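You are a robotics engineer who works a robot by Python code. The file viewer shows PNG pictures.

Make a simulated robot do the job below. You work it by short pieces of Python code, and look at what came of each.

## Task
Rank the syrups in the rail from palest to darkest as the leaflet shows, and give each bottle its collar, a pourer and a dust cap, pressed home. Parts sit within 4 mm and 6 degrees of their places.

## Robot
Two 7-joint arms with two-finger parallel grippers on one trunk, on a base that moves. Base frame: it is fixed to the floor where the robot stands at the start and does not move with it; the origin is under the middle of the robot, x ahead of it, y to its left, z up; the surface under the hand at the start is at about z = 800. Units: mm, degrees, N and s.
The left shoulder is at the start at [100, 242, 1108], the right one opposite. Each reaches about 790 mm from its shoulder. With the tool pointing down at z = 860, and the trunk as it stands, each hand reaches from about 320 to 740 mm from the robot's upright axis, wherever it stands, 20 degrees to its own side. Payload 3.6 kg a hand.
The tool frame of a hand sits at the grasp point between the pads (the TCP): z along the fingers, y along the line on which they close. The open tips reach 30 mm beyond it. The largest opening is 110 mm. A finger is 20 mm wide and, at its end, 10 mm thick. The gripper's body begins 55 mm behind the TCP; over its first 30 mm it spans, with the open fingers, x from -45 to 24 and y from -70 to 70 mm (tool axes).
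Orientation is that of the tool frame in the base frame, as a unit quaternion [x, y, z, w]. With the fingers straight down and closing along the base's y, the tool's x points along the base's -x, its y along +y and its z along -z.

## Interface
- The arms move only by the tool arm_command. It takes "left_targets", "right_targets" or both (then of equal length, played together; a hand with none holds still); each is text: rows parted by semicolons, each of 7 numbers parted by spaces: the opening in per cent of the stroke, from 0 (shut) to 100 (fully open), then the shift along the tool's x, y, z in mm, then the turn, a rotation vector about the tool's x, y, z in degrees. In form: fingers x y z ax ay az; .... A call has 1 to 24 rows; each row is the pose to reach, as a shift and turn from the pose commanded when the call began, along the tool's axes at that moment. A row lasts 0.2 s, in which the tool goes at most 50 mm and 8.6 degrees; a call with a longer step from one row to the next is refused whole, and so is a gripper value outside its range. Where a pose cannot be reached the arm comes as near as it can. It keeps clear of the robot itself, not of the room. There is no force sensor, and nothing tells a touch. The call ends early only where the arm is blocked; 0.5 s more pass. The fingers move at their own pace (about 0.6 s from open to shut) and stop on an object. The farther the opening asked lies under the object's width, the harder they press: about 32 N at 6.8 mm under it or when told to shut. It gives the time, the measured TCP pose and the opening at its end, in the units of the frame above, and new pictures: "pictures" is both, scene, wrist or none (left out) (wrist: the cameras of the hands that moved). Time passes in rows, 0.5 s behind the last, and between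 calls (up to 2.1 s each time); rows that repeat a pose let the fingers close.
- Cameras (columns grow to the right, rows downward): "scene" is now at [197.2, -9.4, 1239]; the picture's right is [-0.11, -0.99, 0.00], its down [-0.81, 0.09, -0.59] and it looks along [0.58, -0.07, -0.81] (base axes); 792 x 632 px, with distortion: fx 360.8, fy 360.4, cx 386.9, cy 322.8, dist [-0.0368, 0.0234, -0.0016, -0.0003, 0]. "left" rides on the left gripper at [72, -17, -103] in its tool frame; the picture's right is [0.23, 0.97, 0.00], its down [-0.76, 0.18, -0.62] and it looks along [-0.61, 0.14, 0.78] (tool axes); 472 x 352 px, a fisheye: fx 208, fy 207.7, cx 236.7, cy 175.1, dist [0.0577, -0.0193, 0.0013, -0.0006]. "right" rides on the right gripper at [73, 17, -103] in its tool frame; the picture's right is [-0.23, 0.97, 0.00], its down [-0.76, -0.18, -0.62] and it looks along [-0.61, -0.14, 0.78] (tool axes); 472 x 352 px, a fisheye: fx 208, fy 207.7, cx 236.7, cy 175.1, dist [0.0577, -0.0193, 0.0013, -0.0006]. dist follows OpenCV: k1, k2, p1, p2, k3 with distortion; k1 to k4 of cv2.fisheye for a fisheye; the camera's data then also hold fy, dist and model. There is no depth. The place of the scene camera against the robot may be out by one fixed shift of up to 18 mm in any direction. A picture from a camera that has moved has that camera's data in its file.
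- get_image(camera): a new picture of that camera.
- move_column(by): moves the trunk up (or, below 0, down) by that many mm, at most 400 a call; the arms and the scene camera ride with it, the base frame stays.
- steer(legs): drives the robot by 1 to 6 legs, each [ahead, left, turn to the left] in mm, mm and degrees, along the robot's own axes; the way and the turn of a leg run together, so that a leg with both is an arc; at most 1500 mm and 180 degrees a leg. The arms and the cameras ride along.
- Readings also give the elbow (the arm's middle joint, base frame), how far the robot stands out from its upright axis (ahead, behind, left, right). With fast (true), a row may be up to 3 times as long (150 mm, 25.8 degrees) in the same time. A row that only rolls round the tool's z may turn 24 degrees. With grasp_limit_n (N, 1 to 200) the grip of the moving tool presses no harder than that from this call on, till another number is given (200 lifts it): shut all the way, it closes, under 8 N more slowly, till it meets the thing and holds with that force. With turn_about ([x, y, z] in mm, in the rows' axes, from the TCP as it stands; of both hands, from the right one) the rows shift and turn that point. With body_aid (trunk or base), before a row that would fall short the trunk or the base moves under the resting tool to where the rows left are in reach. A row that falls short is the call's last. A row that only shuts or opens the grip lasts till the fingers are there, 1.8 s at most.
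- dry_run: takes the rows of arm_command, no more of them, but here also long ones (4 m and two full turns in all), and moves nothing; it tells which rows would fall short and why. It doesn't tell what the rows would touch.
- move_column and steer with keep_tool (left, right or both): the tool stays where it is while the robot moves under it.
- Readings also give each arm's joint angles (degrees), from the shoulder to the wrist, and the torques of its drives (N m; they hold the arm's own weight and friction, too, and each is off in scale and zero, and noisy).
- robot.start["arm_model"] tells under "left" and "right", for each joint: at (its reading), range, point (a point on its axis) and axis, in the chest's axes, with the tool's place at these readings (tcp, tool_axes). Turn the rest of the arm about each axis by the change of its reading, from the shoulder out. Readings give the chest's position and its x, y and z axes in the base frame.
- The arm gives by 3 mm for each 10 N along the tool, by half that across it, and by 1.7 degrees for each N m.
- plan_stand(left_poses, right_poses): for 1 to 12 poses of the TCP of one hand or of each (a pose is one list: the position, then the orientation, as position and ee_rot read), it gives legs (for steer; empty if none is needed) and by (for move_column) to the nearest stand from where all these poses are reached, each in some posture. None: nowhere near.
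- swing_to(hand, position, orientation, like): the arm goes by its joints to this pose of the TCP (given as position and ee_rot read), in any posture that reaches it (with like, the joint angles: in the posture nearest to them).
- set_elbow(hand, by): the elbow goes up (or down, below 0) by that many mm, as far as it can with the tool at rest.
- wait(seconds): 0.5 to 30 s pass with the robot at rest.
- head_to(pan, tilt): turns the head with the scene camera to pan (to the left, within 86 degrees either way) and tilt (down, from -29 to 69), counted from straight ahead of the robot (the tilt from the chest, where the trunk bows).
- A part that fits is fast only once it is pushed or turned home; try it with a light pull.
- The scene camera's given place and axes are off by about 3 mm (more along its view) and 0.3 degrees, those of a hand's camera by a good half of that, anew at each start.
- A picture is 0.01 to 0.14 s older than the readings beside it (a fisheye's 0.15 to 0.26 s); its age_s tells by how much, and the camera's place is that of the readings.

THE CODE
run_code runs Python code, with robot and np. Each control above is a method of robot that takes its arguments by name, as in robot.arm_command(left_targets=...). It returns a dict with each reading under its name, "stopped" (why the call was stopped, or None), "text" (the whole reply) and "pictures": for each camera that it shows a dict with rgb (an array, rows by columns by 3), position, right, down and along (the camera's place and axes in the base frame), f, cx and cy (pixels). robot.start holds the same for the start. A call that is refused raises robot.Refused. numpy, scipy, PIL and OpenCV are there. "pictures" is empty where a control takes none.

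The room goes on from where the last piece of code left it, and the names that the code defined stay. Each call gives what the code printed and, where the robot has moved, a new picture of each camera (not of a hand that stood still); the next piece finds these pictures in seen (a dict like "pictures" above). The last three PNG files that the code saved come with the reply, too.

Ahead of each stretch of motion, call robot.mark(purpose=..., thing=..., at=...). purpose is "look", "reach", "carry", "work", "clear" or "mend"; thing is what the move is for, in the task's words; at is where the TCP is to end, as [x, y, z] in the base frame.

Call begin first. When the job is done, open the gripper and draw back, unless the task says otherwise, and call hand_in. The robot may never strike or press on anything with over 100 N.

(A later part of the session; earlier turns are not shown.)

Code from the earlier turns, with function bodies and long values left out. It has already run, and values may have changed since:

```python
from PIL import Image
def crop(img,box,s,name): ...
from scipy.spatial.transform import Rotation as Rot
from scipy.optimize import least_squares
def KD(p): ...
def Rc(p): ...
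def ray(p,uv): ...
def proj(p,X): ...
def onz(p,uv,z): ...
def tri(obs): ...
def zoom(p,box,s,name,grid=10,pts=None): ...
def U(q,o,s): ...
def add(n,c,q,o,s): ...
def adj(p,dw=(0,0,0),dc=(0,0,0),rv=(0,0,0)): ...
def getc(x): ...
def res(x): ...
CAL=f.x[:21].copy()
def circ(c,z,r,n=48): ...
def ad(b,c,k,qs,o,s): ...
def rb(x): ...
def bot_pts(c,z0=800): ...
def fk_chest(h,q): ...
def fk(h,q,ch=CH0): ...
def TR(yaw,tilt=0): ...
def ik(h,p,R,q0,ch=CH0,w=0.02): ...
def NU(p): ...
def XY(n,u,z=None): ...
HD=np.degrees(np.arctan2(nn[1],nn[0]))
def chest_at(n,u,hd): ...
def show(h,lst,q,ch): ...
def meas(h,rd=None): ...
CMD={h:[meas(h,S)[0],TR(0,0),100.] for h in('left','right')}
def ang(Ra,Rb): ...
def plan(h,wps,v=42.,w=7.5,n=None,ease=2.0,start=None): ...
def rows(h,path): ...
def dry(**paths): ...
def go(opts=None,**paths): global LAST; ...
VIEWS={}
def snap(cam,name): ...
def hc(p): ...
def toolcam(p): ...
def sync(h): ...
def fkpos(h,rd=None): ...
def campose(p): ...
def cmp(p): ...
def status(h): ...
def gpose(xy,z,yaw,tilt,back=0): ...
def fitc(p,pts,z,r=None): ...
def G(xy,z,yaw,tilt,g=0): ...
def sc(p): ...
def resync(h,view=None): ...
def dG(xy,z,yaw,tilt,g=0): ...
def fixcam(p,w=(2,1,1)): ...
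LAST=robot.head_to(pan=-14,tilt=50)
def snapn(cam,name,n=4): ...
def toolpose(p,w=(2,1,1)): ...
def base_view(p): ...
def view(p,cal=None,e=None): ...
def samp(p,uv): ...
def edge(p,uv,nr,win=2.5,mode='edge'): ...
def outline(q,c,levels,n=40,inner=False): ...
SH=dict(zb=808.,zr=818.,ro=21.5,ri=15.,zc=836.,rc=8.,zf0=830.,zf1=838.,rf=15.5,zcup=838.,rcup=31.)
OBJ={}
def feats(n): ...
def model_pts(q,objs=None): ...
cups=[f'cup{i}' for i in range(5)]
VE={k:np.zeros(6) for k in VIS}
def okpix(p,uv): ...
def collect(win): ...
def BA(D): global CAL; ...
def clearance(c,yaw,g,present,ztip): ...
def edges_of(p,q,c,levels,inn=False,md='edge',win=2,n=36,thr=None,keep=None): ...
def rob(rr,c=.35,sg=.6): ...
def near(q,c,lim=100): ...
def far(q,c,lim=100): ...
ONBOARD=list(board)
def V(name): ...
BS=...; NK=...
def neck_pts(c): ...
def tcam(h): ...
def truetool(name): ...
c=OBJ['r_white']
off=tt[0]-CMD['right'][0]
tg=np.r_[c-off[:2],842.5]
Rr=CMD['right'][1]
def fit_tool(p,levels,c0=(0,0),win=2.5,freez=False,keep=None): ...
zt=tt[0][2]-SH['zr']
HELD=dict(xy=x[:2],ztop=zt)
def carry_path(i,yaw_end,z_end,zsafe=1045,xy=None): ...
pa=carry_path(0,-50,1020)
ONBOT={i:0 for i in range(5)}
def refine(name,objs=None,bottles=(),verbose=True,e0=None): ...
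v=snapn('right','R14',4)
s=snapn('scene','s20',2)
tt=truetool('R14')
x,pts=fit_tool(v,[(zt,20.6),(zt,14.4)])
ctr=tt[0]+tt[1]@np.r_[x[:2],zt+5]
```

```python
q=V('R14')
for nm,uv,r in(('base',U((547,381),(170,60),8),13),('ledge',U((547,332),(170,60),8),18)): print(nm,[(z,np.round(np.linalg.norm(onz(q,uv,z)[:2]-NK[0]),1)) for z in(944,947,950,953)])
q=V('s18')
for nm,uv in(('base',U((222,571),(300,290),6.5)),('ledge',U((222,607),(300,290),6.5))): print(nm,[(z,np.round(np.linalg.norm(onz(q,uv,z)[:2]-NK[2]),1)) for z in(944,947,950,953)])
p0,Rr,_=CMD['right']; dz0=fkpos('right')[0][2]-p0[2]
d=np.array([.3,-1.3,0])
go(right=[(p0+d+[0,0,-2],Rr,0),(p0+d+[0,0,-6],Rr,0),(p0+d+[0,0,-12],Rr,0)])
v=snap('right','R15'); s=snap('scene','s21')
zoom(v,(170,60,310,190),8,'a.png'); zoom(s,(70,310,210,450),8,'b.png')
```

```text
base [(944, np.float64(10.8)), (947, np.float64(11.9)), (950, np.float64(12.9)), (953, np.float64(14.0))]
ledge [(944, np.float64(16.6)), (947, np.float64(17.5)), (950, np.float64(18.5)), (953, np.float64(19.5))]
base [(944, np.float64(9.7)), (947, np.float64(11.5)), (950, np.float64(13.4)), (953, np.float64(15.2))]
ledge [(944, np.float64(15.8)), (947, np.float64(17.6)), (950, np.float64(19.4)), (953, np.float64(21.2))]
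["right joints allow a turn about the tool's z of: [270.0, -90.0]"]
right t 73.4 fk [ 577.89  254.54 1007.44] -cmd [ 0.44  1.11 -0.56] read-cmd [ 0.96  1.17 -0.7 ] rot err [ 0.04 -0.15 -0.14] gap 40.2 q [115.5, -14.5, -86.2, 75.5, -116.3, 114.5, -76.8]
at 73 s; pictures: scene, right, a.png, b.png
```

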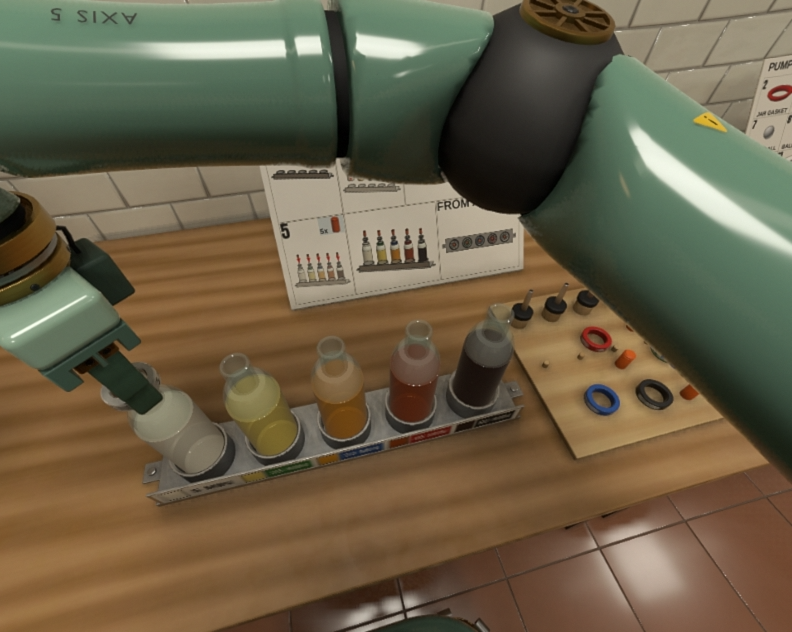

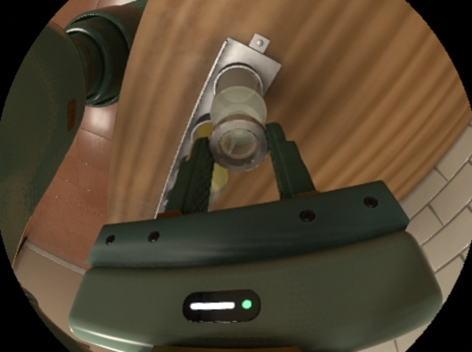

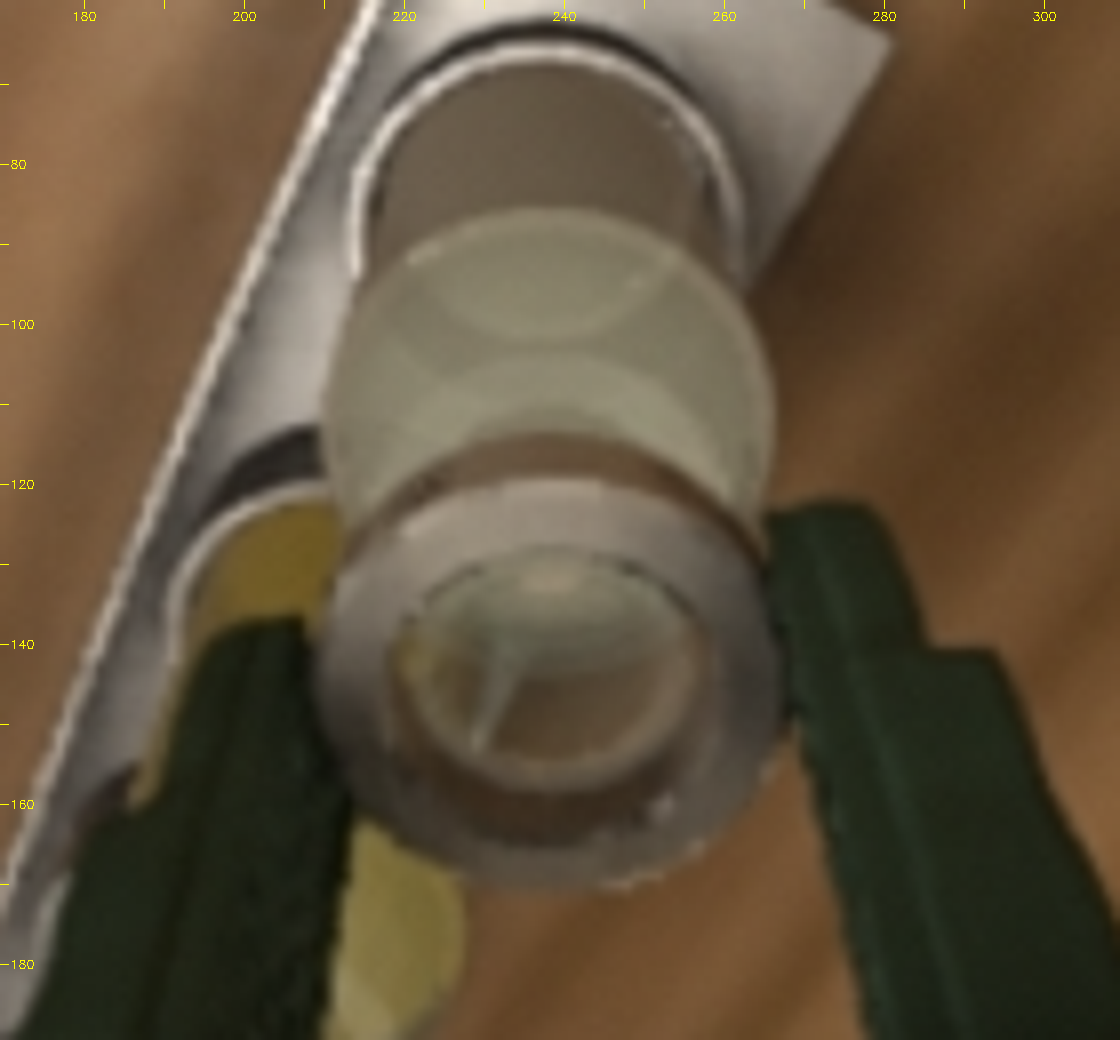

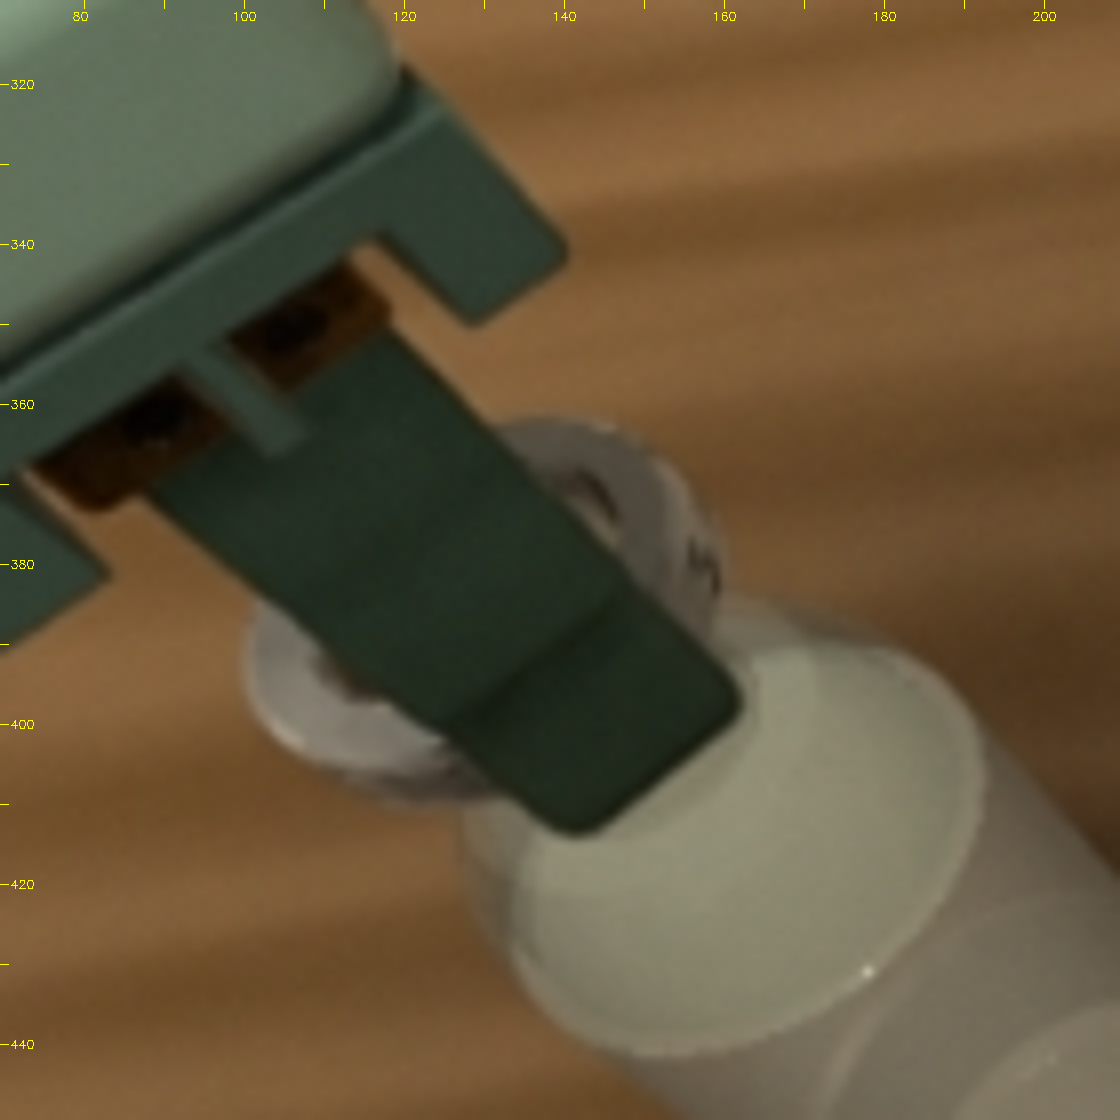

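```python
p0,Rr,_=CMD['right']
robot.mark(purpose="work",thing="white collar",at=[*NK[0].round(1),981])
zs=[1000,991,984,980,977,977]
go(right=[(np.r_[p0[:2],z],Rr,0) for z in zs])
print(LAST['right_joint torques'],LAST['chest position'])
v=snapn('right','R16',2); s=snap('scene','s22'); refine('R16',cups,[0,1]); tt=truetool('R16'); print('true',tt[0],tt[0]-CMD['right'][0])
zoom(v,(170,60,310,190),8,'a.png'); zoom(s,(90,330,230,470),8,'b.png')
```

```text
["right joints allow a turn about the tool's z of: [270.0, -100.0]"]
right t 74.8 fk [576.96 254.24 983.48] -cmd [-0.48  0.81  6.48] read-cmd [-0.04 -0.23  5.8 ] rot err [ 0.09 -0.05 -0.07] gap 40.1 q [112.7, -14.3, -87.9, 76.6, -117.2, 112.0, -75.1]
[10.13, -0.24, 2.77, -0.47, -0.04, 0.03, 0.09] [212.4, 232.2, 1112.0]
R16 pose fix [-0.6  -0.37 -0.89 -0.03  0.02  0.02] n 93 med 0.19
true [576.62 253.63 981.89] [-0.82  0.2   4.89]
at 75 s; pictures: scene, right, a.png, b.png
```

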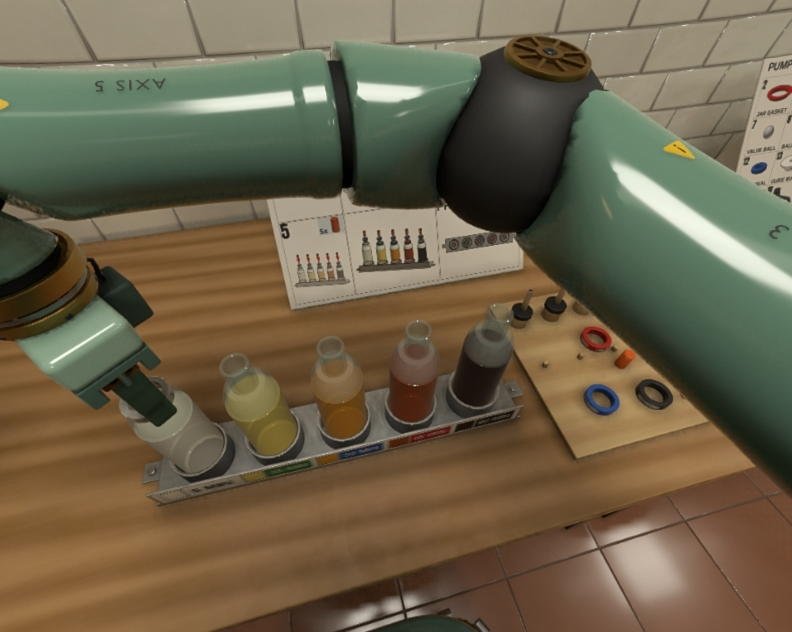

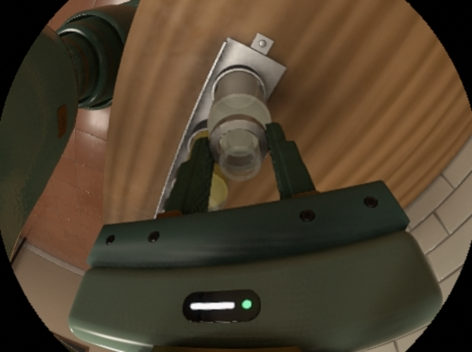

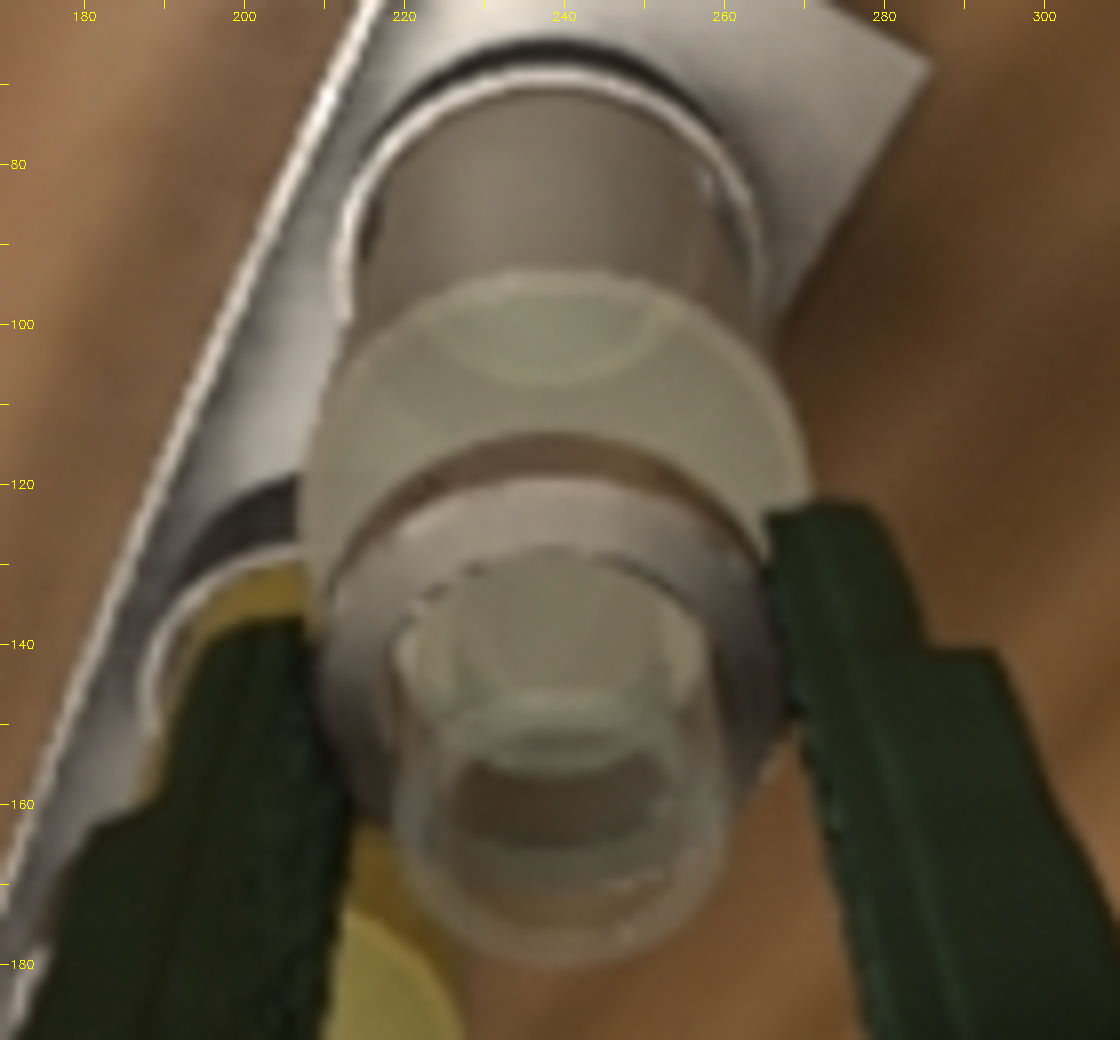

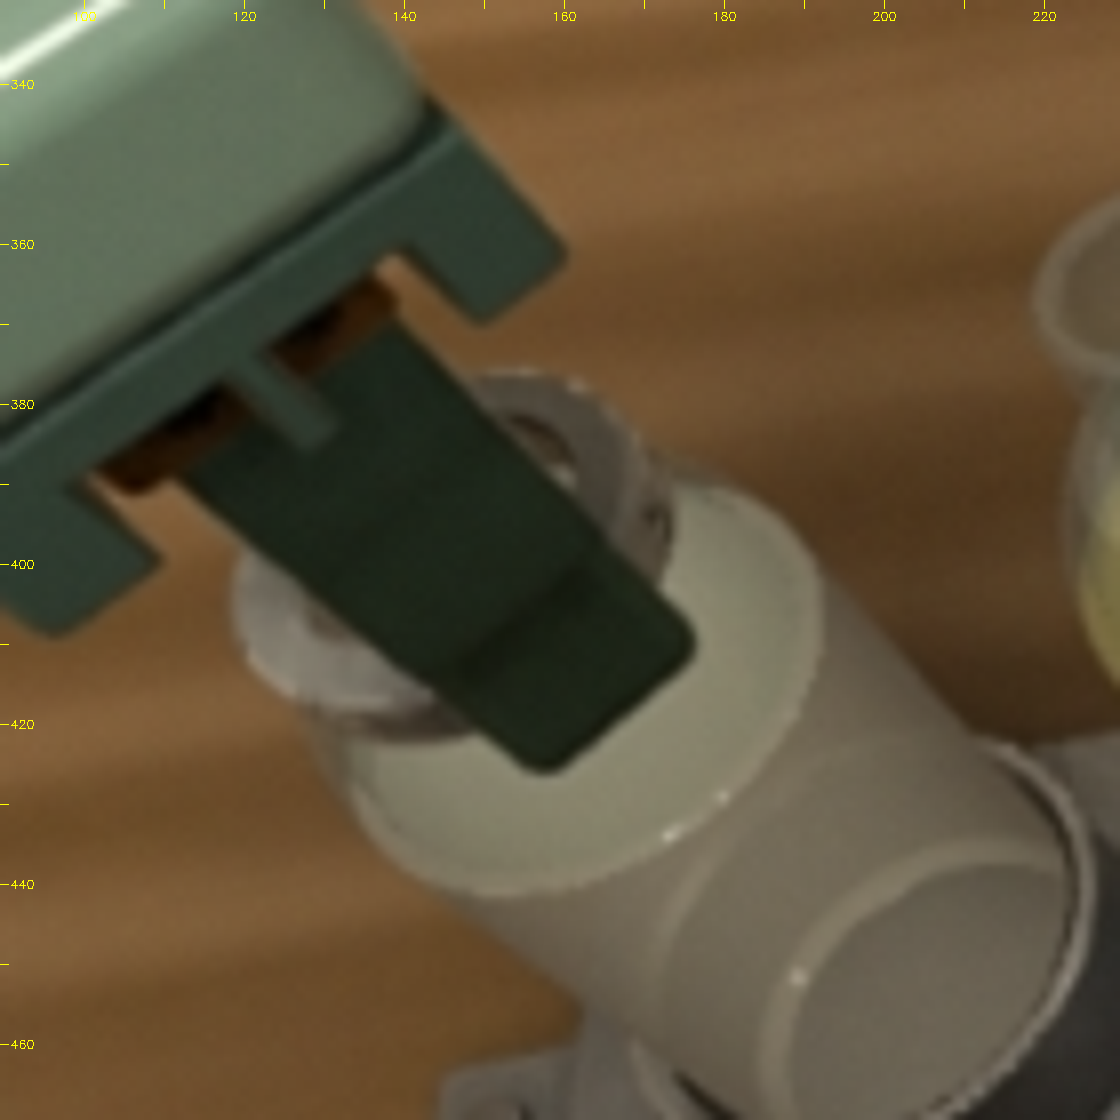

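```python
p0,Rr,_=CMD['right']
go(right=[(np.r_[p0[:2],z],Rr,0) for z in (982,987.5)])
print(LAST['right_joint torques'],LAST['chest position'])
v=snapn('right','R17',2); s=snap('scene','s23'); refine('R17',cups,[1]); tt=truetool('R17'); print('true',tt[0],tt[0]-CMD['right'][0])
zoom(v,(170,60,310,190),8,'a.png'); zoom(s,(90,330,230,470),8,'b.png')
```

```text
["right joints allow a turn about the tool's z of: [270.0, -100.0]"]
right t 75.6 fk [578.17 255.37 987.88] -cmd [0.73 1.94 0.38] read-cmd [0.56 1.07 0.7 ] rot err [-0.06 -0.09 -0.02] gap 40.1 q [113.5, -14.4, -87.7, 76.5, -116.8, 112.4, -75.3]
[14.49, 1.24, 6.2, -1.56, -0.04, 0.05, 0.14] [214.4, 232.9, 1111.4]
R17 pose fix [-0.96 -0.16 -1.16  0.01 -0.03  0.  ] n 53 med 0.11
true [576.91 254.62 986.57] [-0.53  1.19 -0.93]
at 76 s; pictures: scene, right, a.png, b.png
```

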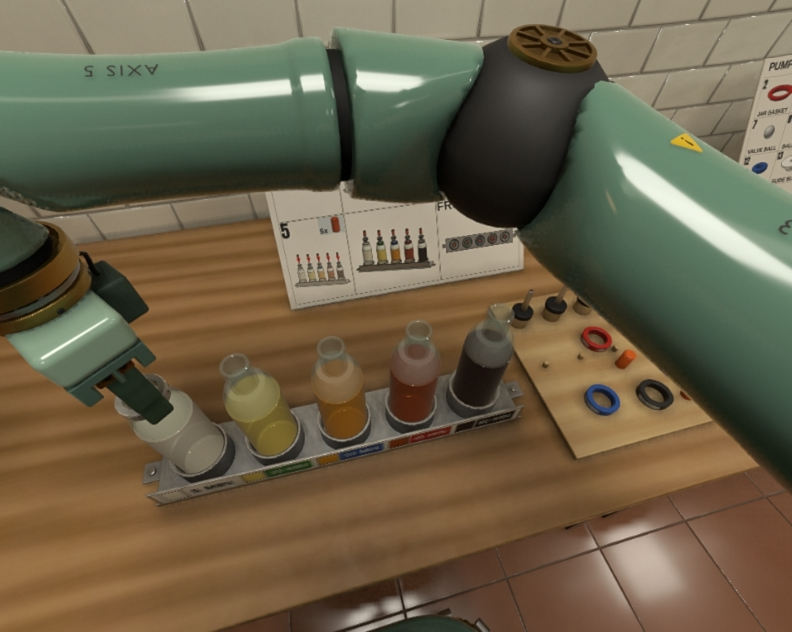

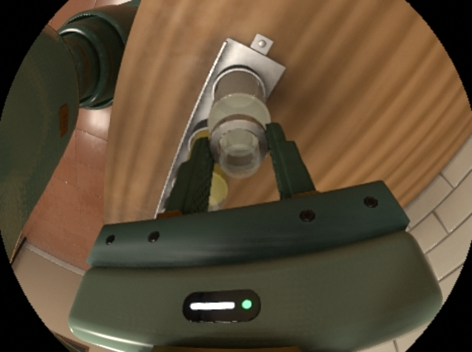

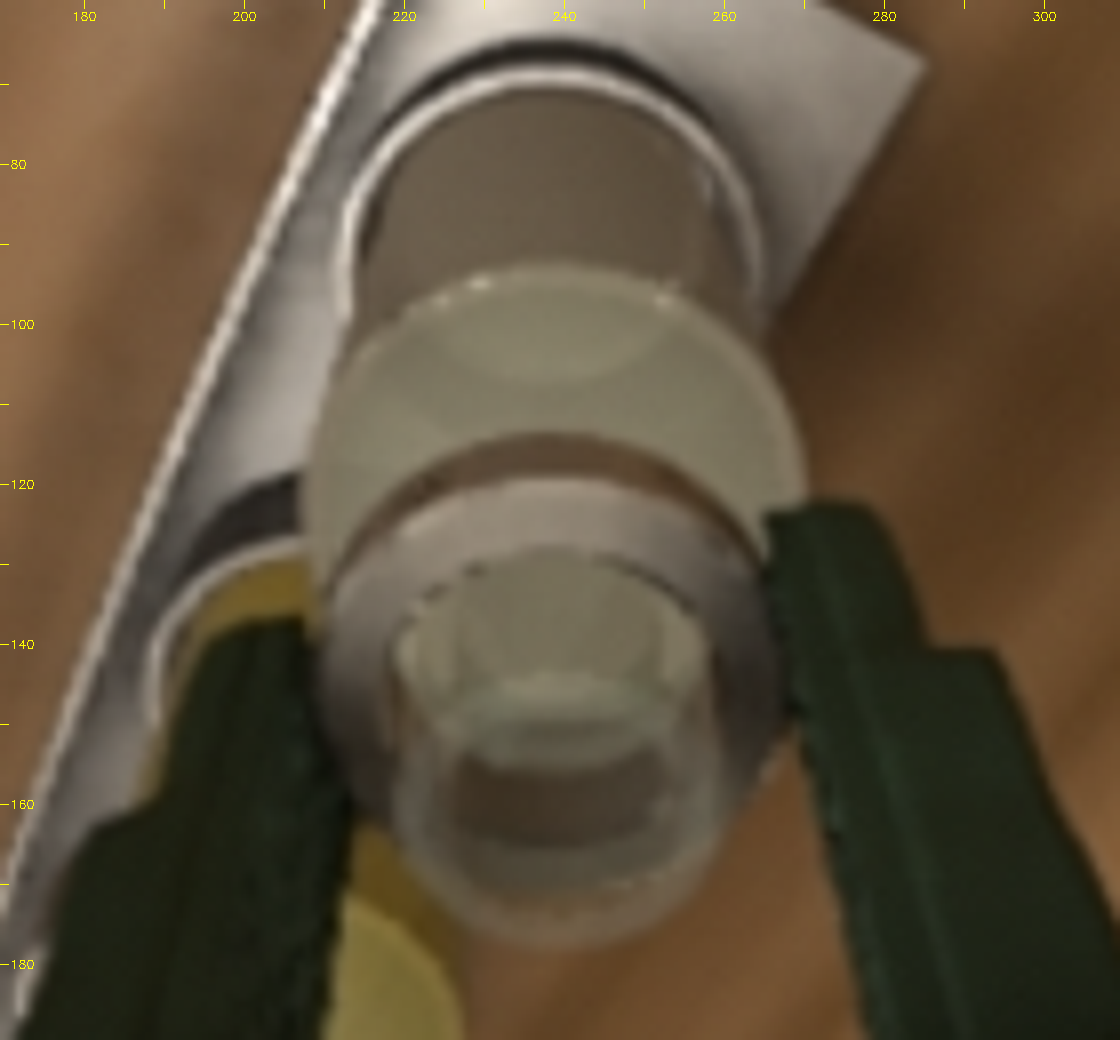

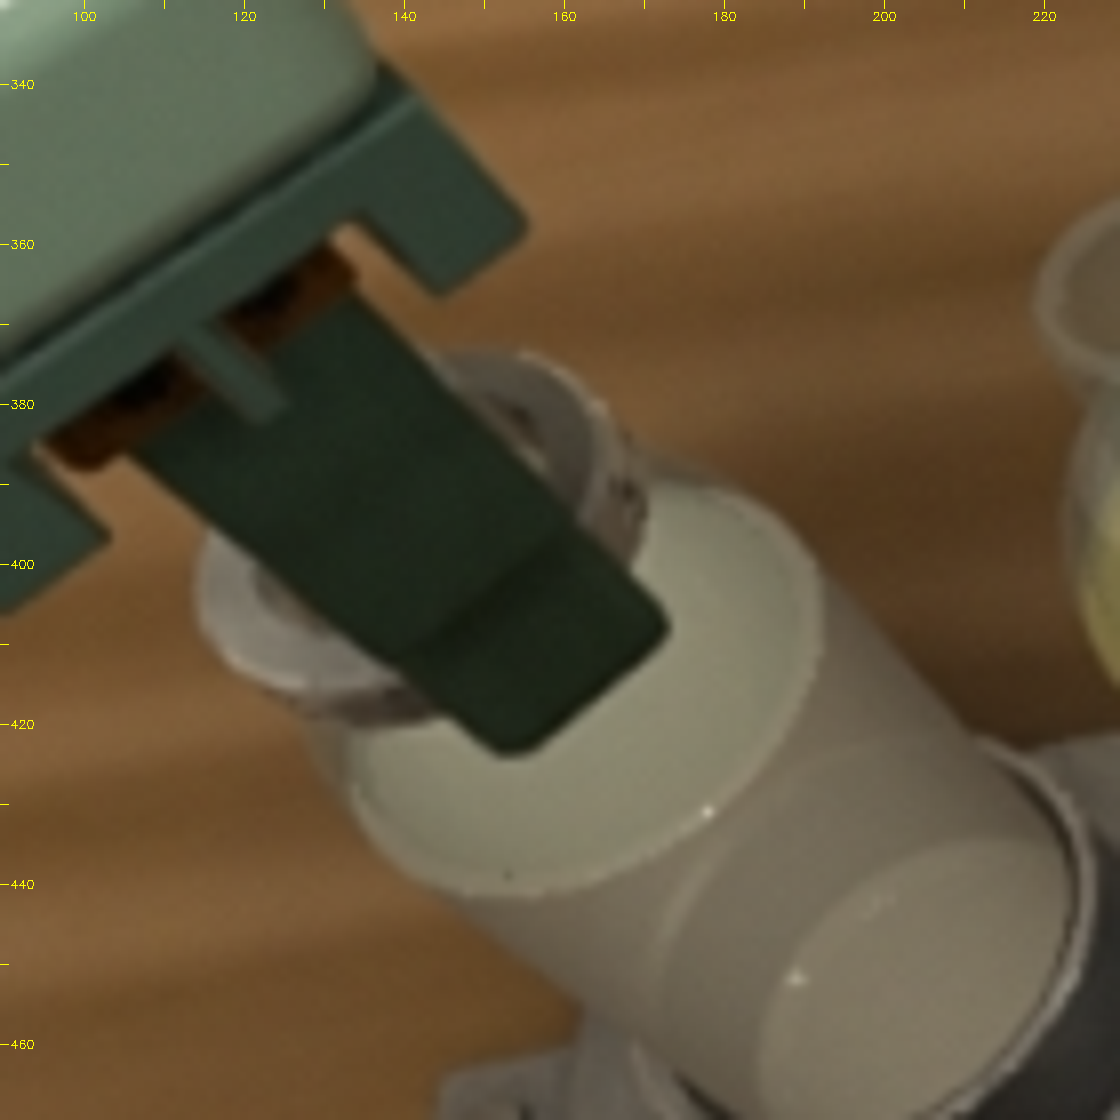

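```python
p0,Rr,_=CMD['right']
go(right=[(np.r_[p0[:2],z],Rr,0) for z in (981,975,972,972)])
print(LAST['right_joint torques'])
v=snapn('right','R18',2); refine('R18',cups,[1]); tt=truetool('R18'); print('true',tt[0],tt[0]-CMD['right'][0])
go(right=[(np.r_[p0[:2],z],Rr,0) for z in (980,985.3)])
print(LAST['right_joint torques'])
v2=snapn('right','R19',2); refine('R19',cups,[1]); tt=truetool('R19'); print('true',tt[0],tt[0]-CMD['right'][0])
def side(ims,box,s,name):
    Image.fromarray(np.hstack([np.array(Image.fromarray(i['rgb']).crop(box).resize(((box[2]-box[0])*s,(box[3]-box[1])*s),Image.BICUBIC)) for i in ims])).save(name)
side([VIEWS['R16'],v,v2],(203,85,273,190),7,'a.png')
```

```text
["right joints allow a turn about the tool's z of: [270.0, -100.0]"]
right t 76.5 fk [577.14 254.71 982.8 ] -cmd [-0.3   1.28 10.8 ] read-cmd [1.46 0.47 9.4 ] rot err [ 0.24 -0.32  0.2 ] gap 40.4 q [112.7, -14.2, -88.1, 76.8, -117.0, 111.4, -75.0]
[5.89, -0.04, 0.24, 0.08, 0.12, -0.08, 0.3]
R18 pose fix [-1.03 -0.64 -0.1  -0.01 -0.03  0.01] n 53 med 0.1
true [576.37 253.65 981.76] [-1.07  0.22  9.76]
["right joints allow a turn about the tool's z of: [270.0, -100.0]"]
right t 77.9 fk [576.95 254.41 984.72] -cmd [-0.49  0.98 -0.58] read-cmd [ 2.46 -0.53 -1.4 ] rot err [ 0.02 -0.01 -0.08] gap 40.0 q [113.3, -14.3, -88.1, 76.6, -116.5, 111.8, -75.0]
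[14.62, 1.72, 6.39, -1.28, -0.06, 0.01, 0.07]
R19 pose fix [-0.77 -0.13  0.14 -0.   -0.01  0.01] n 50 med 0.1
true [577.02 253.81 984.62] [-0.42  0.38 -0.68]
at 78 s; pictures: scene, a.png
```

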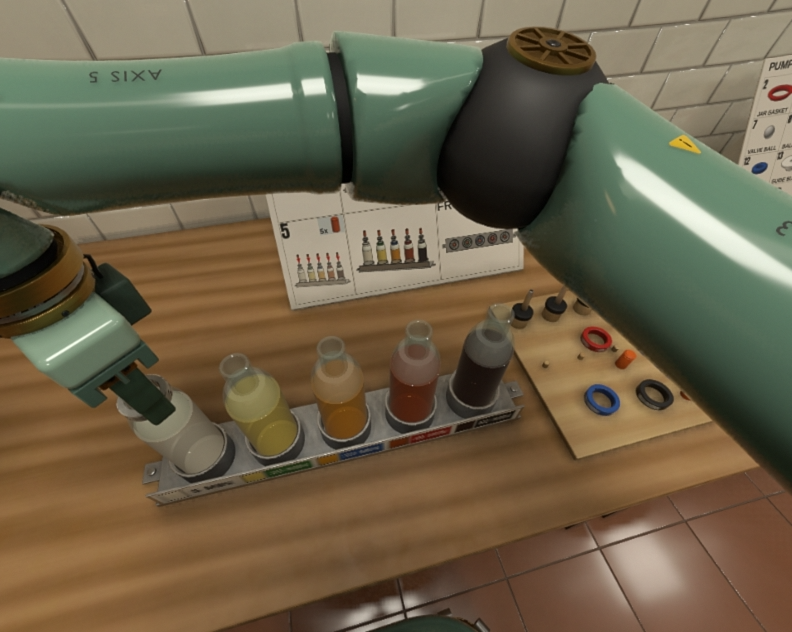

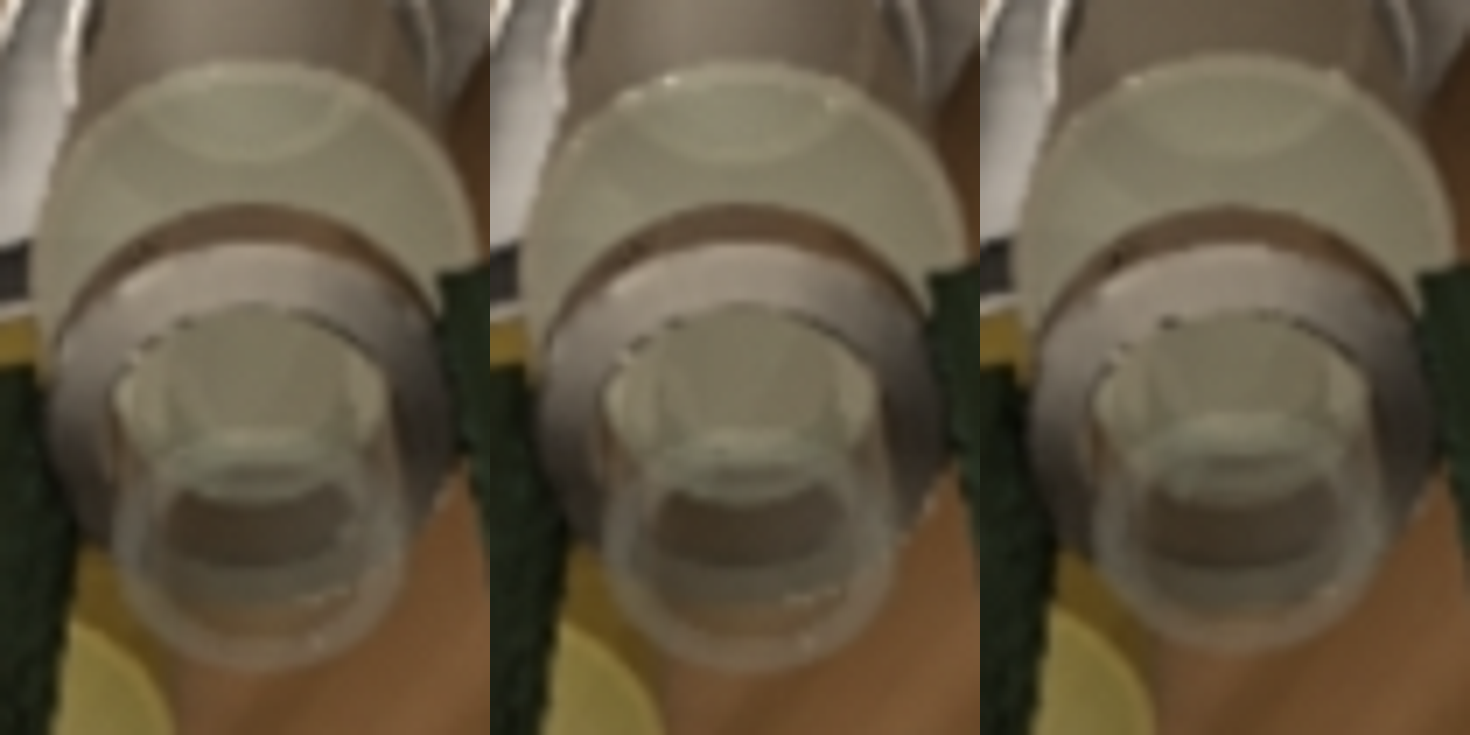

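```python
def yaw_of(R):
    y=np.degrees(np.arctan2(-R[1,0],-R[0,0]))-HD
    return y-360 if y>90 else y
def reach_path(c,yaw,z_end,g,zsafe=1045,zclear=None,g0=None):
    p0,Rs,gs=CMD['right']; n0,u0=NU(p0); y0=yaw_of(Rs); n1,u1=NU(c); g0=gs if g0 is None else g0
    um=max(u1+10,min(u1+60,-25)); ub=min(max(um+50,50),u0-45)
    tot=u0-u1; f=lambda u:TR(HD+y0+(yaw-y0)*(u0-u)/tot)
    w=[(np.r_[p0[:2],(zclear or zsafe-22)],None,g0)]
    if u0>150: w+=[(XY(n0,u0-40,zsafe),f(u0-40),g0)]
    w+=[(XY(n1+(n0-n1)*.7,ub,zsafe),f(ub),(g+g0)/2),(XY(n1+(n0-n1)*.2,um,zsafe-65),f(um-(um-u1)*.5),g),(np.r_[c,z_end+25],TR(HD+yaw),g),(np.r_[c,z_end],None,g)]
    return plan('right',w,v=46,w=8)
def show_path(pa): print(len(pa),[np.r_[NU(p),p[2],yaw_of(R)].round().astype(int).tolist() for p,R,g in pa])
def locate(name,objs,bottles=()):
    refine(name,objs,bottles); tt=truetool(name); off=tt[0]-CMD['right'][0]
    print('true',tt[0],'off',off,'rot',np.degrees(Rot.from_matrix(tt[1]@CMD['right'][1].T).as_rotvec())); return tt,off
p0,Rr,_=CMD['right']
go(right=[(np.r_[p0[:2],981.8],Rr,0),(np.r_[p0[:2],981.8],Rr,0),(np.r_[p0[:2],981.8],Rr,47)])
ONBOT[0]=1
c=OBJ['r_green']
pa=reach_path(c,-137,876,46.5); show_path(pa); print(dry(right=pa+[(np.r_[c,843],TR(HD-137),46)]))
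robot.mark(purpose="reach",thing="green collar",at=[*c.round(1),843])
go(right=pa)
v=snapn('right','R20',2); tt,off=locate('R20',ONBOARD)
zoom(v,(100,20,400,240),4.5,'a.png',pts=model_pts(V('R20'),ONBOARD))
```

```text
["right joints allow a turn about the tool's z of: [270.0, -100.0]"]
right t 78.8 fk [576.99 254.23 981.36] -cmd [-0.45  0.8  -0.44] read-cmd [ 1.76  1.67 -0.6 ] rot err [ 0.06 -0.08 -0.02] gap 52.1 q [112.9, -14.2, -88.3, 76.9, -116.7, 111.4, -74.7]
19 [[446, 446, 993, -50], [446, 444, 1027, -50], [446, 403, 1045, -56], [446, 357, 1045, -62], [446, 311, 1045, -68], [446, 265, 1045, -74], [445, 219, 1045, -80], [445, 173, 1045, -86], [445, 127, 1045, -92], [445, 82, 1045, -98], [445, 36, 1045, -105], [444, -10, 1038, -112], [444, -54, 1025, -120], [443, -97, 1007, -127], [443, -137, 986, -132], [442, -173, 958, -135], [442, -201, 921, -137], [442, -206, 887, -137], [442, -206, 876, -137]]
every row is in reach
["right joints allow a turn about the tool's z of: [220.0, -110.0]"]
right t 83.0 fk [ 337.96 -351.45  875.82] -cmd [ 0.96  1.02 -0.18] read-cmd [ 1.7   0.27 -1.7 ] rot err [ 0.22  0.09 -0.17] gap 52.1 q [103.7, 90.8, -97.5, 107.4, -122.9, 100.5, -57.0]
R20 pose fix [ 0.44  0.42  3.   -0.06 -0.05 -0.06] n 244 med 0.2
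true [ 338.19 -351.35  878.2 ] off [1.19 1.12 2.2 ] rot [ 0.3   0.2  -0.19]
at 83 s; pictures: scene, right, a.png
```

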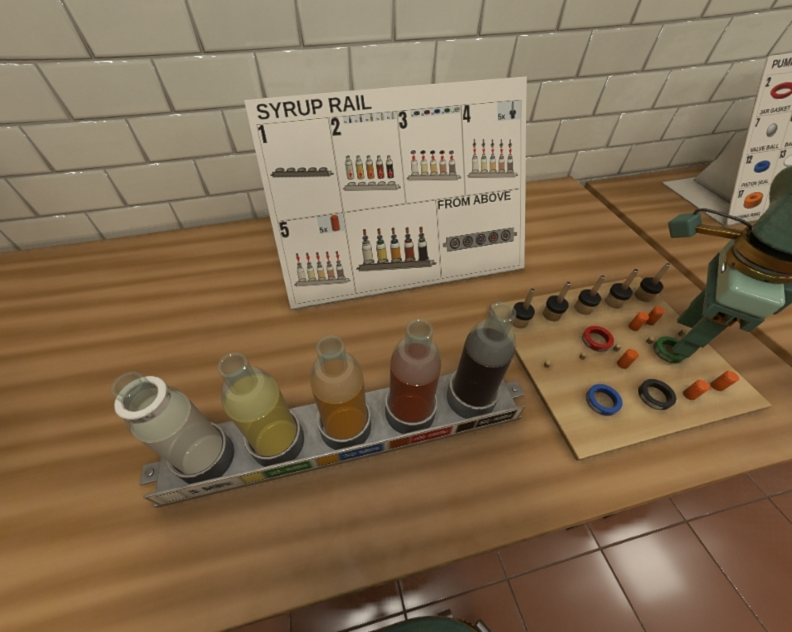

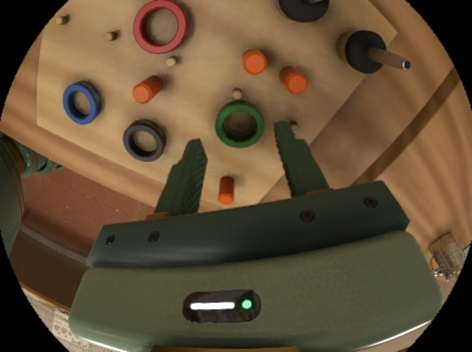

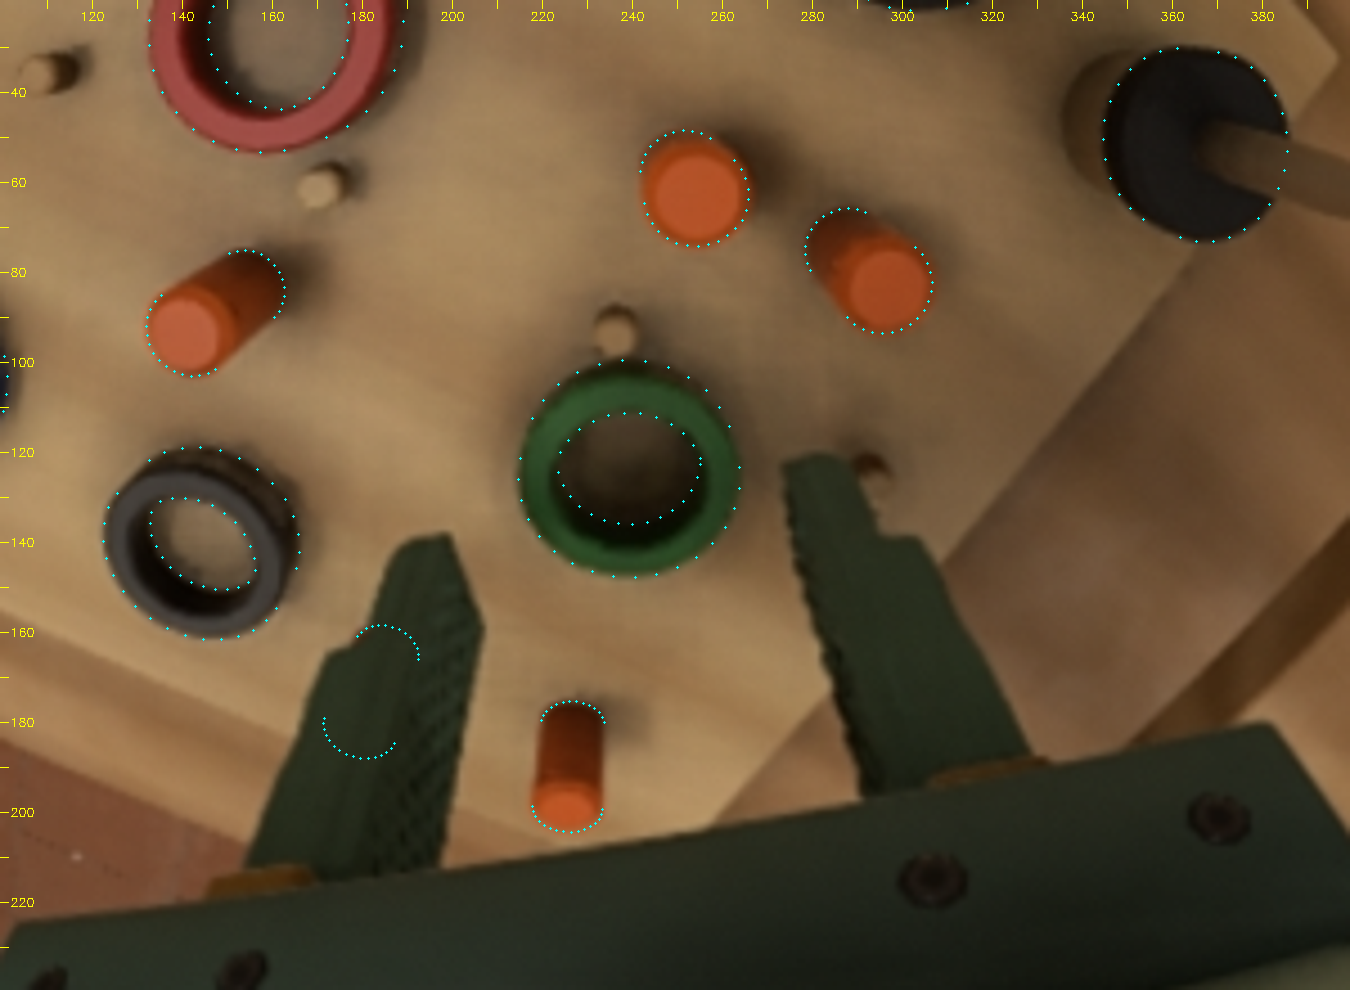

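```python
cmp(v)
Rr=CMD['right'][1]
tg=np.r_[c-off[:2],840.3]
pa=plan('right',[(tg,None,46.5)],v=18); pa+=[(tg,Rr,0)]
go(right=pa)
ONBOARD.remove('r_green')
v=snapn('right','R21',3); cmp(v); tt,off=locate('R21',ONBOARD)
zt=tt[0][2]-SH['zr']; x,pts=fit_tool(v,[(zt,20.6),(zt,14.4)]); print(zt,x,fit_tool(v,[(zt,20.6),(zt,14.4)],freez=True)[0])
zoom(v,(170,90,310,210),8,'a.png',pts=np.vstack([pts,model_pts(V('R21'),ONBOARD)]))
```

```text
read [ 1.7   0.27 -1.7 ] [ 0.32  0.18 -0.25]
   fk [ 0.96  1.02 -0.18] [ 0.22  0.09 -0.17]
   cam [-0.13  0.11 -1.46] [ 0.22  0.14 -0.2 ]
["right joints allow a turn about the tool's z of: [220.0, -110.0]"]
right t 85.1 fk [ 335.98 -352.54  840.77] -cmd [0.17 1.05 0.47] read-cmd [ 1.19  2.59 -1.6 ] rot err [-0.    0.1  -0.27] gap 40.7 q [99.6, 90.0, -99.9, 106.3, -121.3, 92.2, -53.3]
   read [ 1.19  2.59 -1.6 ] [ 0.11  0.02 -0.25]
   fk [0.17 1.05 0.47] [-0.    0.1  -0.27]
   cam [ 0.33  0.03 -0.4 ] [-0.01  0.15 -0.22]
R21 pose fix [-0.86 -0.23 -0.56 -0.03 -0.   -0.02] n 228 med 0.21
true [ 335.36 -352.64  839.51] off [-0.45  0.95 -0.79] rot [ 0.02  0.15 -0.22]
19.382851468608692 [ 1.32  0.85 -0.  ] [ 2.36  1.1  -1.33]
at 85 s; pictures: scene, right, a.png
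```

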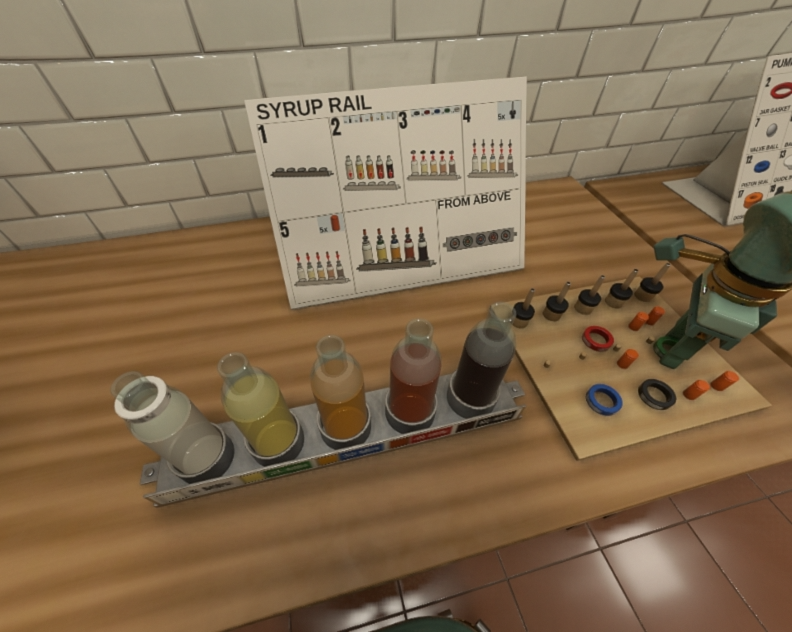

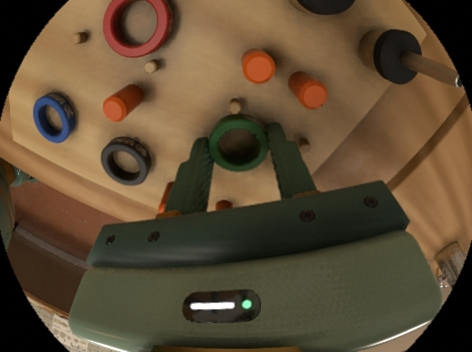

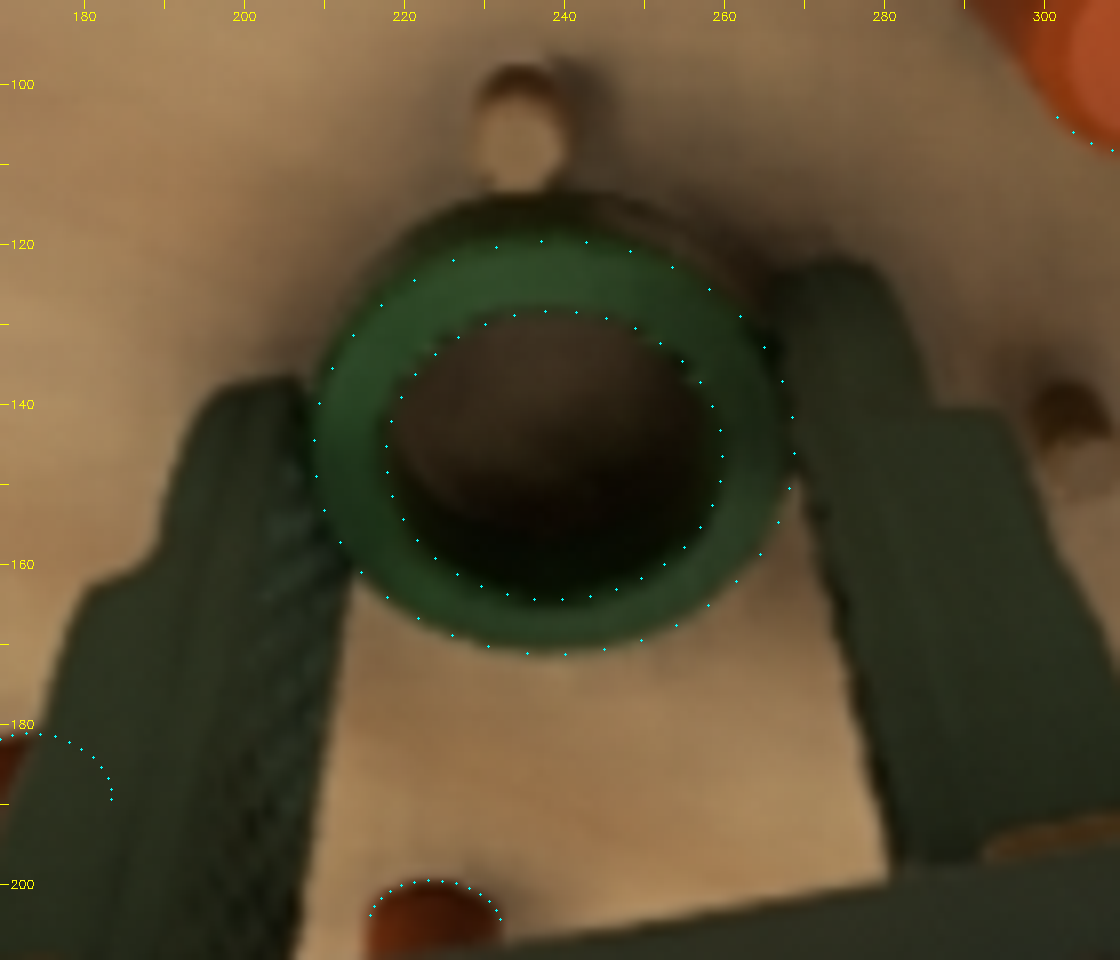

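```python
def snapn(cam,name,n=3):
    robot.get_image(camera=cam)
    p=snap(cam,name); a=[p['rgb'].astype(float)]+[robot.get_image(camera=cam)['pictures'][cam]['rgb'].astype(float) for _ in range(n-1)]
    p['f32']=np.mean(a,0).astype(np.float32); p['rgb']=np.round(p['f32']).astype(np.uint8); p['noise']=np.std(a[0]-a[-1]); return p
def slow_end(pa,k=1): return pa+[pa[-1]]*k
HELD=dict(xy=np.array([1.2,.6]),ztop=zt)
cnt=[100]
def nm(pre): cnt[0]+=1; return f'{pre}{cnt[0]}'
def over_neck(i):
    a=nm('R'); v=snapn('right',a,3); b=nm('s'); s=snapn('scene',b,1)
    tt,off=locate(a,cups+ONBOARD,[j for j in(i-1,i,i+1) if 0<=j<5]); refine(b,cups+ONBOARD,[j for j in range(5) if j!=i],e0=VE['s18'].copy())
    zt=HELD['ztop']; x,pts=fit_tool(v,[(zt,20.6),(zt,14.4)],c0=HELD['xy']); print('held',x,HELD['xy'],'noise',v['noise'])
    ctr=tt[0]+tt[1]@np.r_[(x[:2]+HELD['xy'])/2,zt+5]; d=NK[i]-ctr[:2]; print('ring centre',ctr,'d',d)
    zoom(v,(180,70,300,185),8,'a.png',pts=np.vstack([pts,proj(V(a),neck_pts(NK[i]))]))
    u=proj(V(b),ctr).round().astype(int)
    zoom(s,(u[0]-55,u[1]-45,u[0]+55,u[1]+70),8,'b.png',pts=proj(V(b),np.vstack([neck_pts(NK[i]),circ(ctr,ctr[2]+5,20.6),circ(ctr,ctr[2]+5,14.4)])))
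    return d,ctr,off
pa=carry_path(1,-60,982+6+zt+10+1); show_path(pa); print(dry(right=pa))
robot.mark(purpose="carry",thing="green collar",at=[*NK[1].round(1),980])
go(right=pa)
d,ctr,off=over_neck(1)
```

```text
18 [[441, -207, 851, -137], [441, -207, 884, -137], [442, -196, 927, -133], [442, -174, 959, -125], [442, -148, 984, -118], [442, -111, 1006, -111], [443, -70, 1023, -105], [443, -27, 1035, -100], [444, 16, 1043, -95], [444, 60, 1045, -90], [444, 104, 1045, -84], [444, 148, 1045, -79], [445, 193, 1045, -74], [445, 237, 1045, -69], [445, 281, 1045, -65], [445, 325, 1043, -62], [445, 352, 1025, -60], [445, 361, 1018, -60]]
every row is in reach
["right joints allow a turn about the tool's z of: [260.0, -110.0]"]
right t 89.2 fk [ 545.39  176.39 1018.78] -cmd [-0.35  1.8   0.39] read-cmd [ 0.56  1.51 -1.08] rot err [-0.06  0.14 -0.17] gap 40.7 q [114.7, 1.1, -82.5, 94.6, -118.2, 119.3, -65.2]
R101 pose fix [-2.01 -2.13  0.46 -0.06  0.02  0.01] n 126 med 0.11
true [ 543.56  174.02 1018.75] off [-2.17 -0.57  0.37] rot [-0.08  0.11 -0.1 ]
s102 pose fix [ 1.11  2.38 -0.22 -0.02  0.08  0.01] n 655 med 0.1
held [1.46 0.49 0.  ] [1.2 0.6] noise 1.159366140189063
ring centre [543.86 175.38 994.37] d [2.29 0.48]
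at 89 s; pictures: scene, right, a.png, b.png
```

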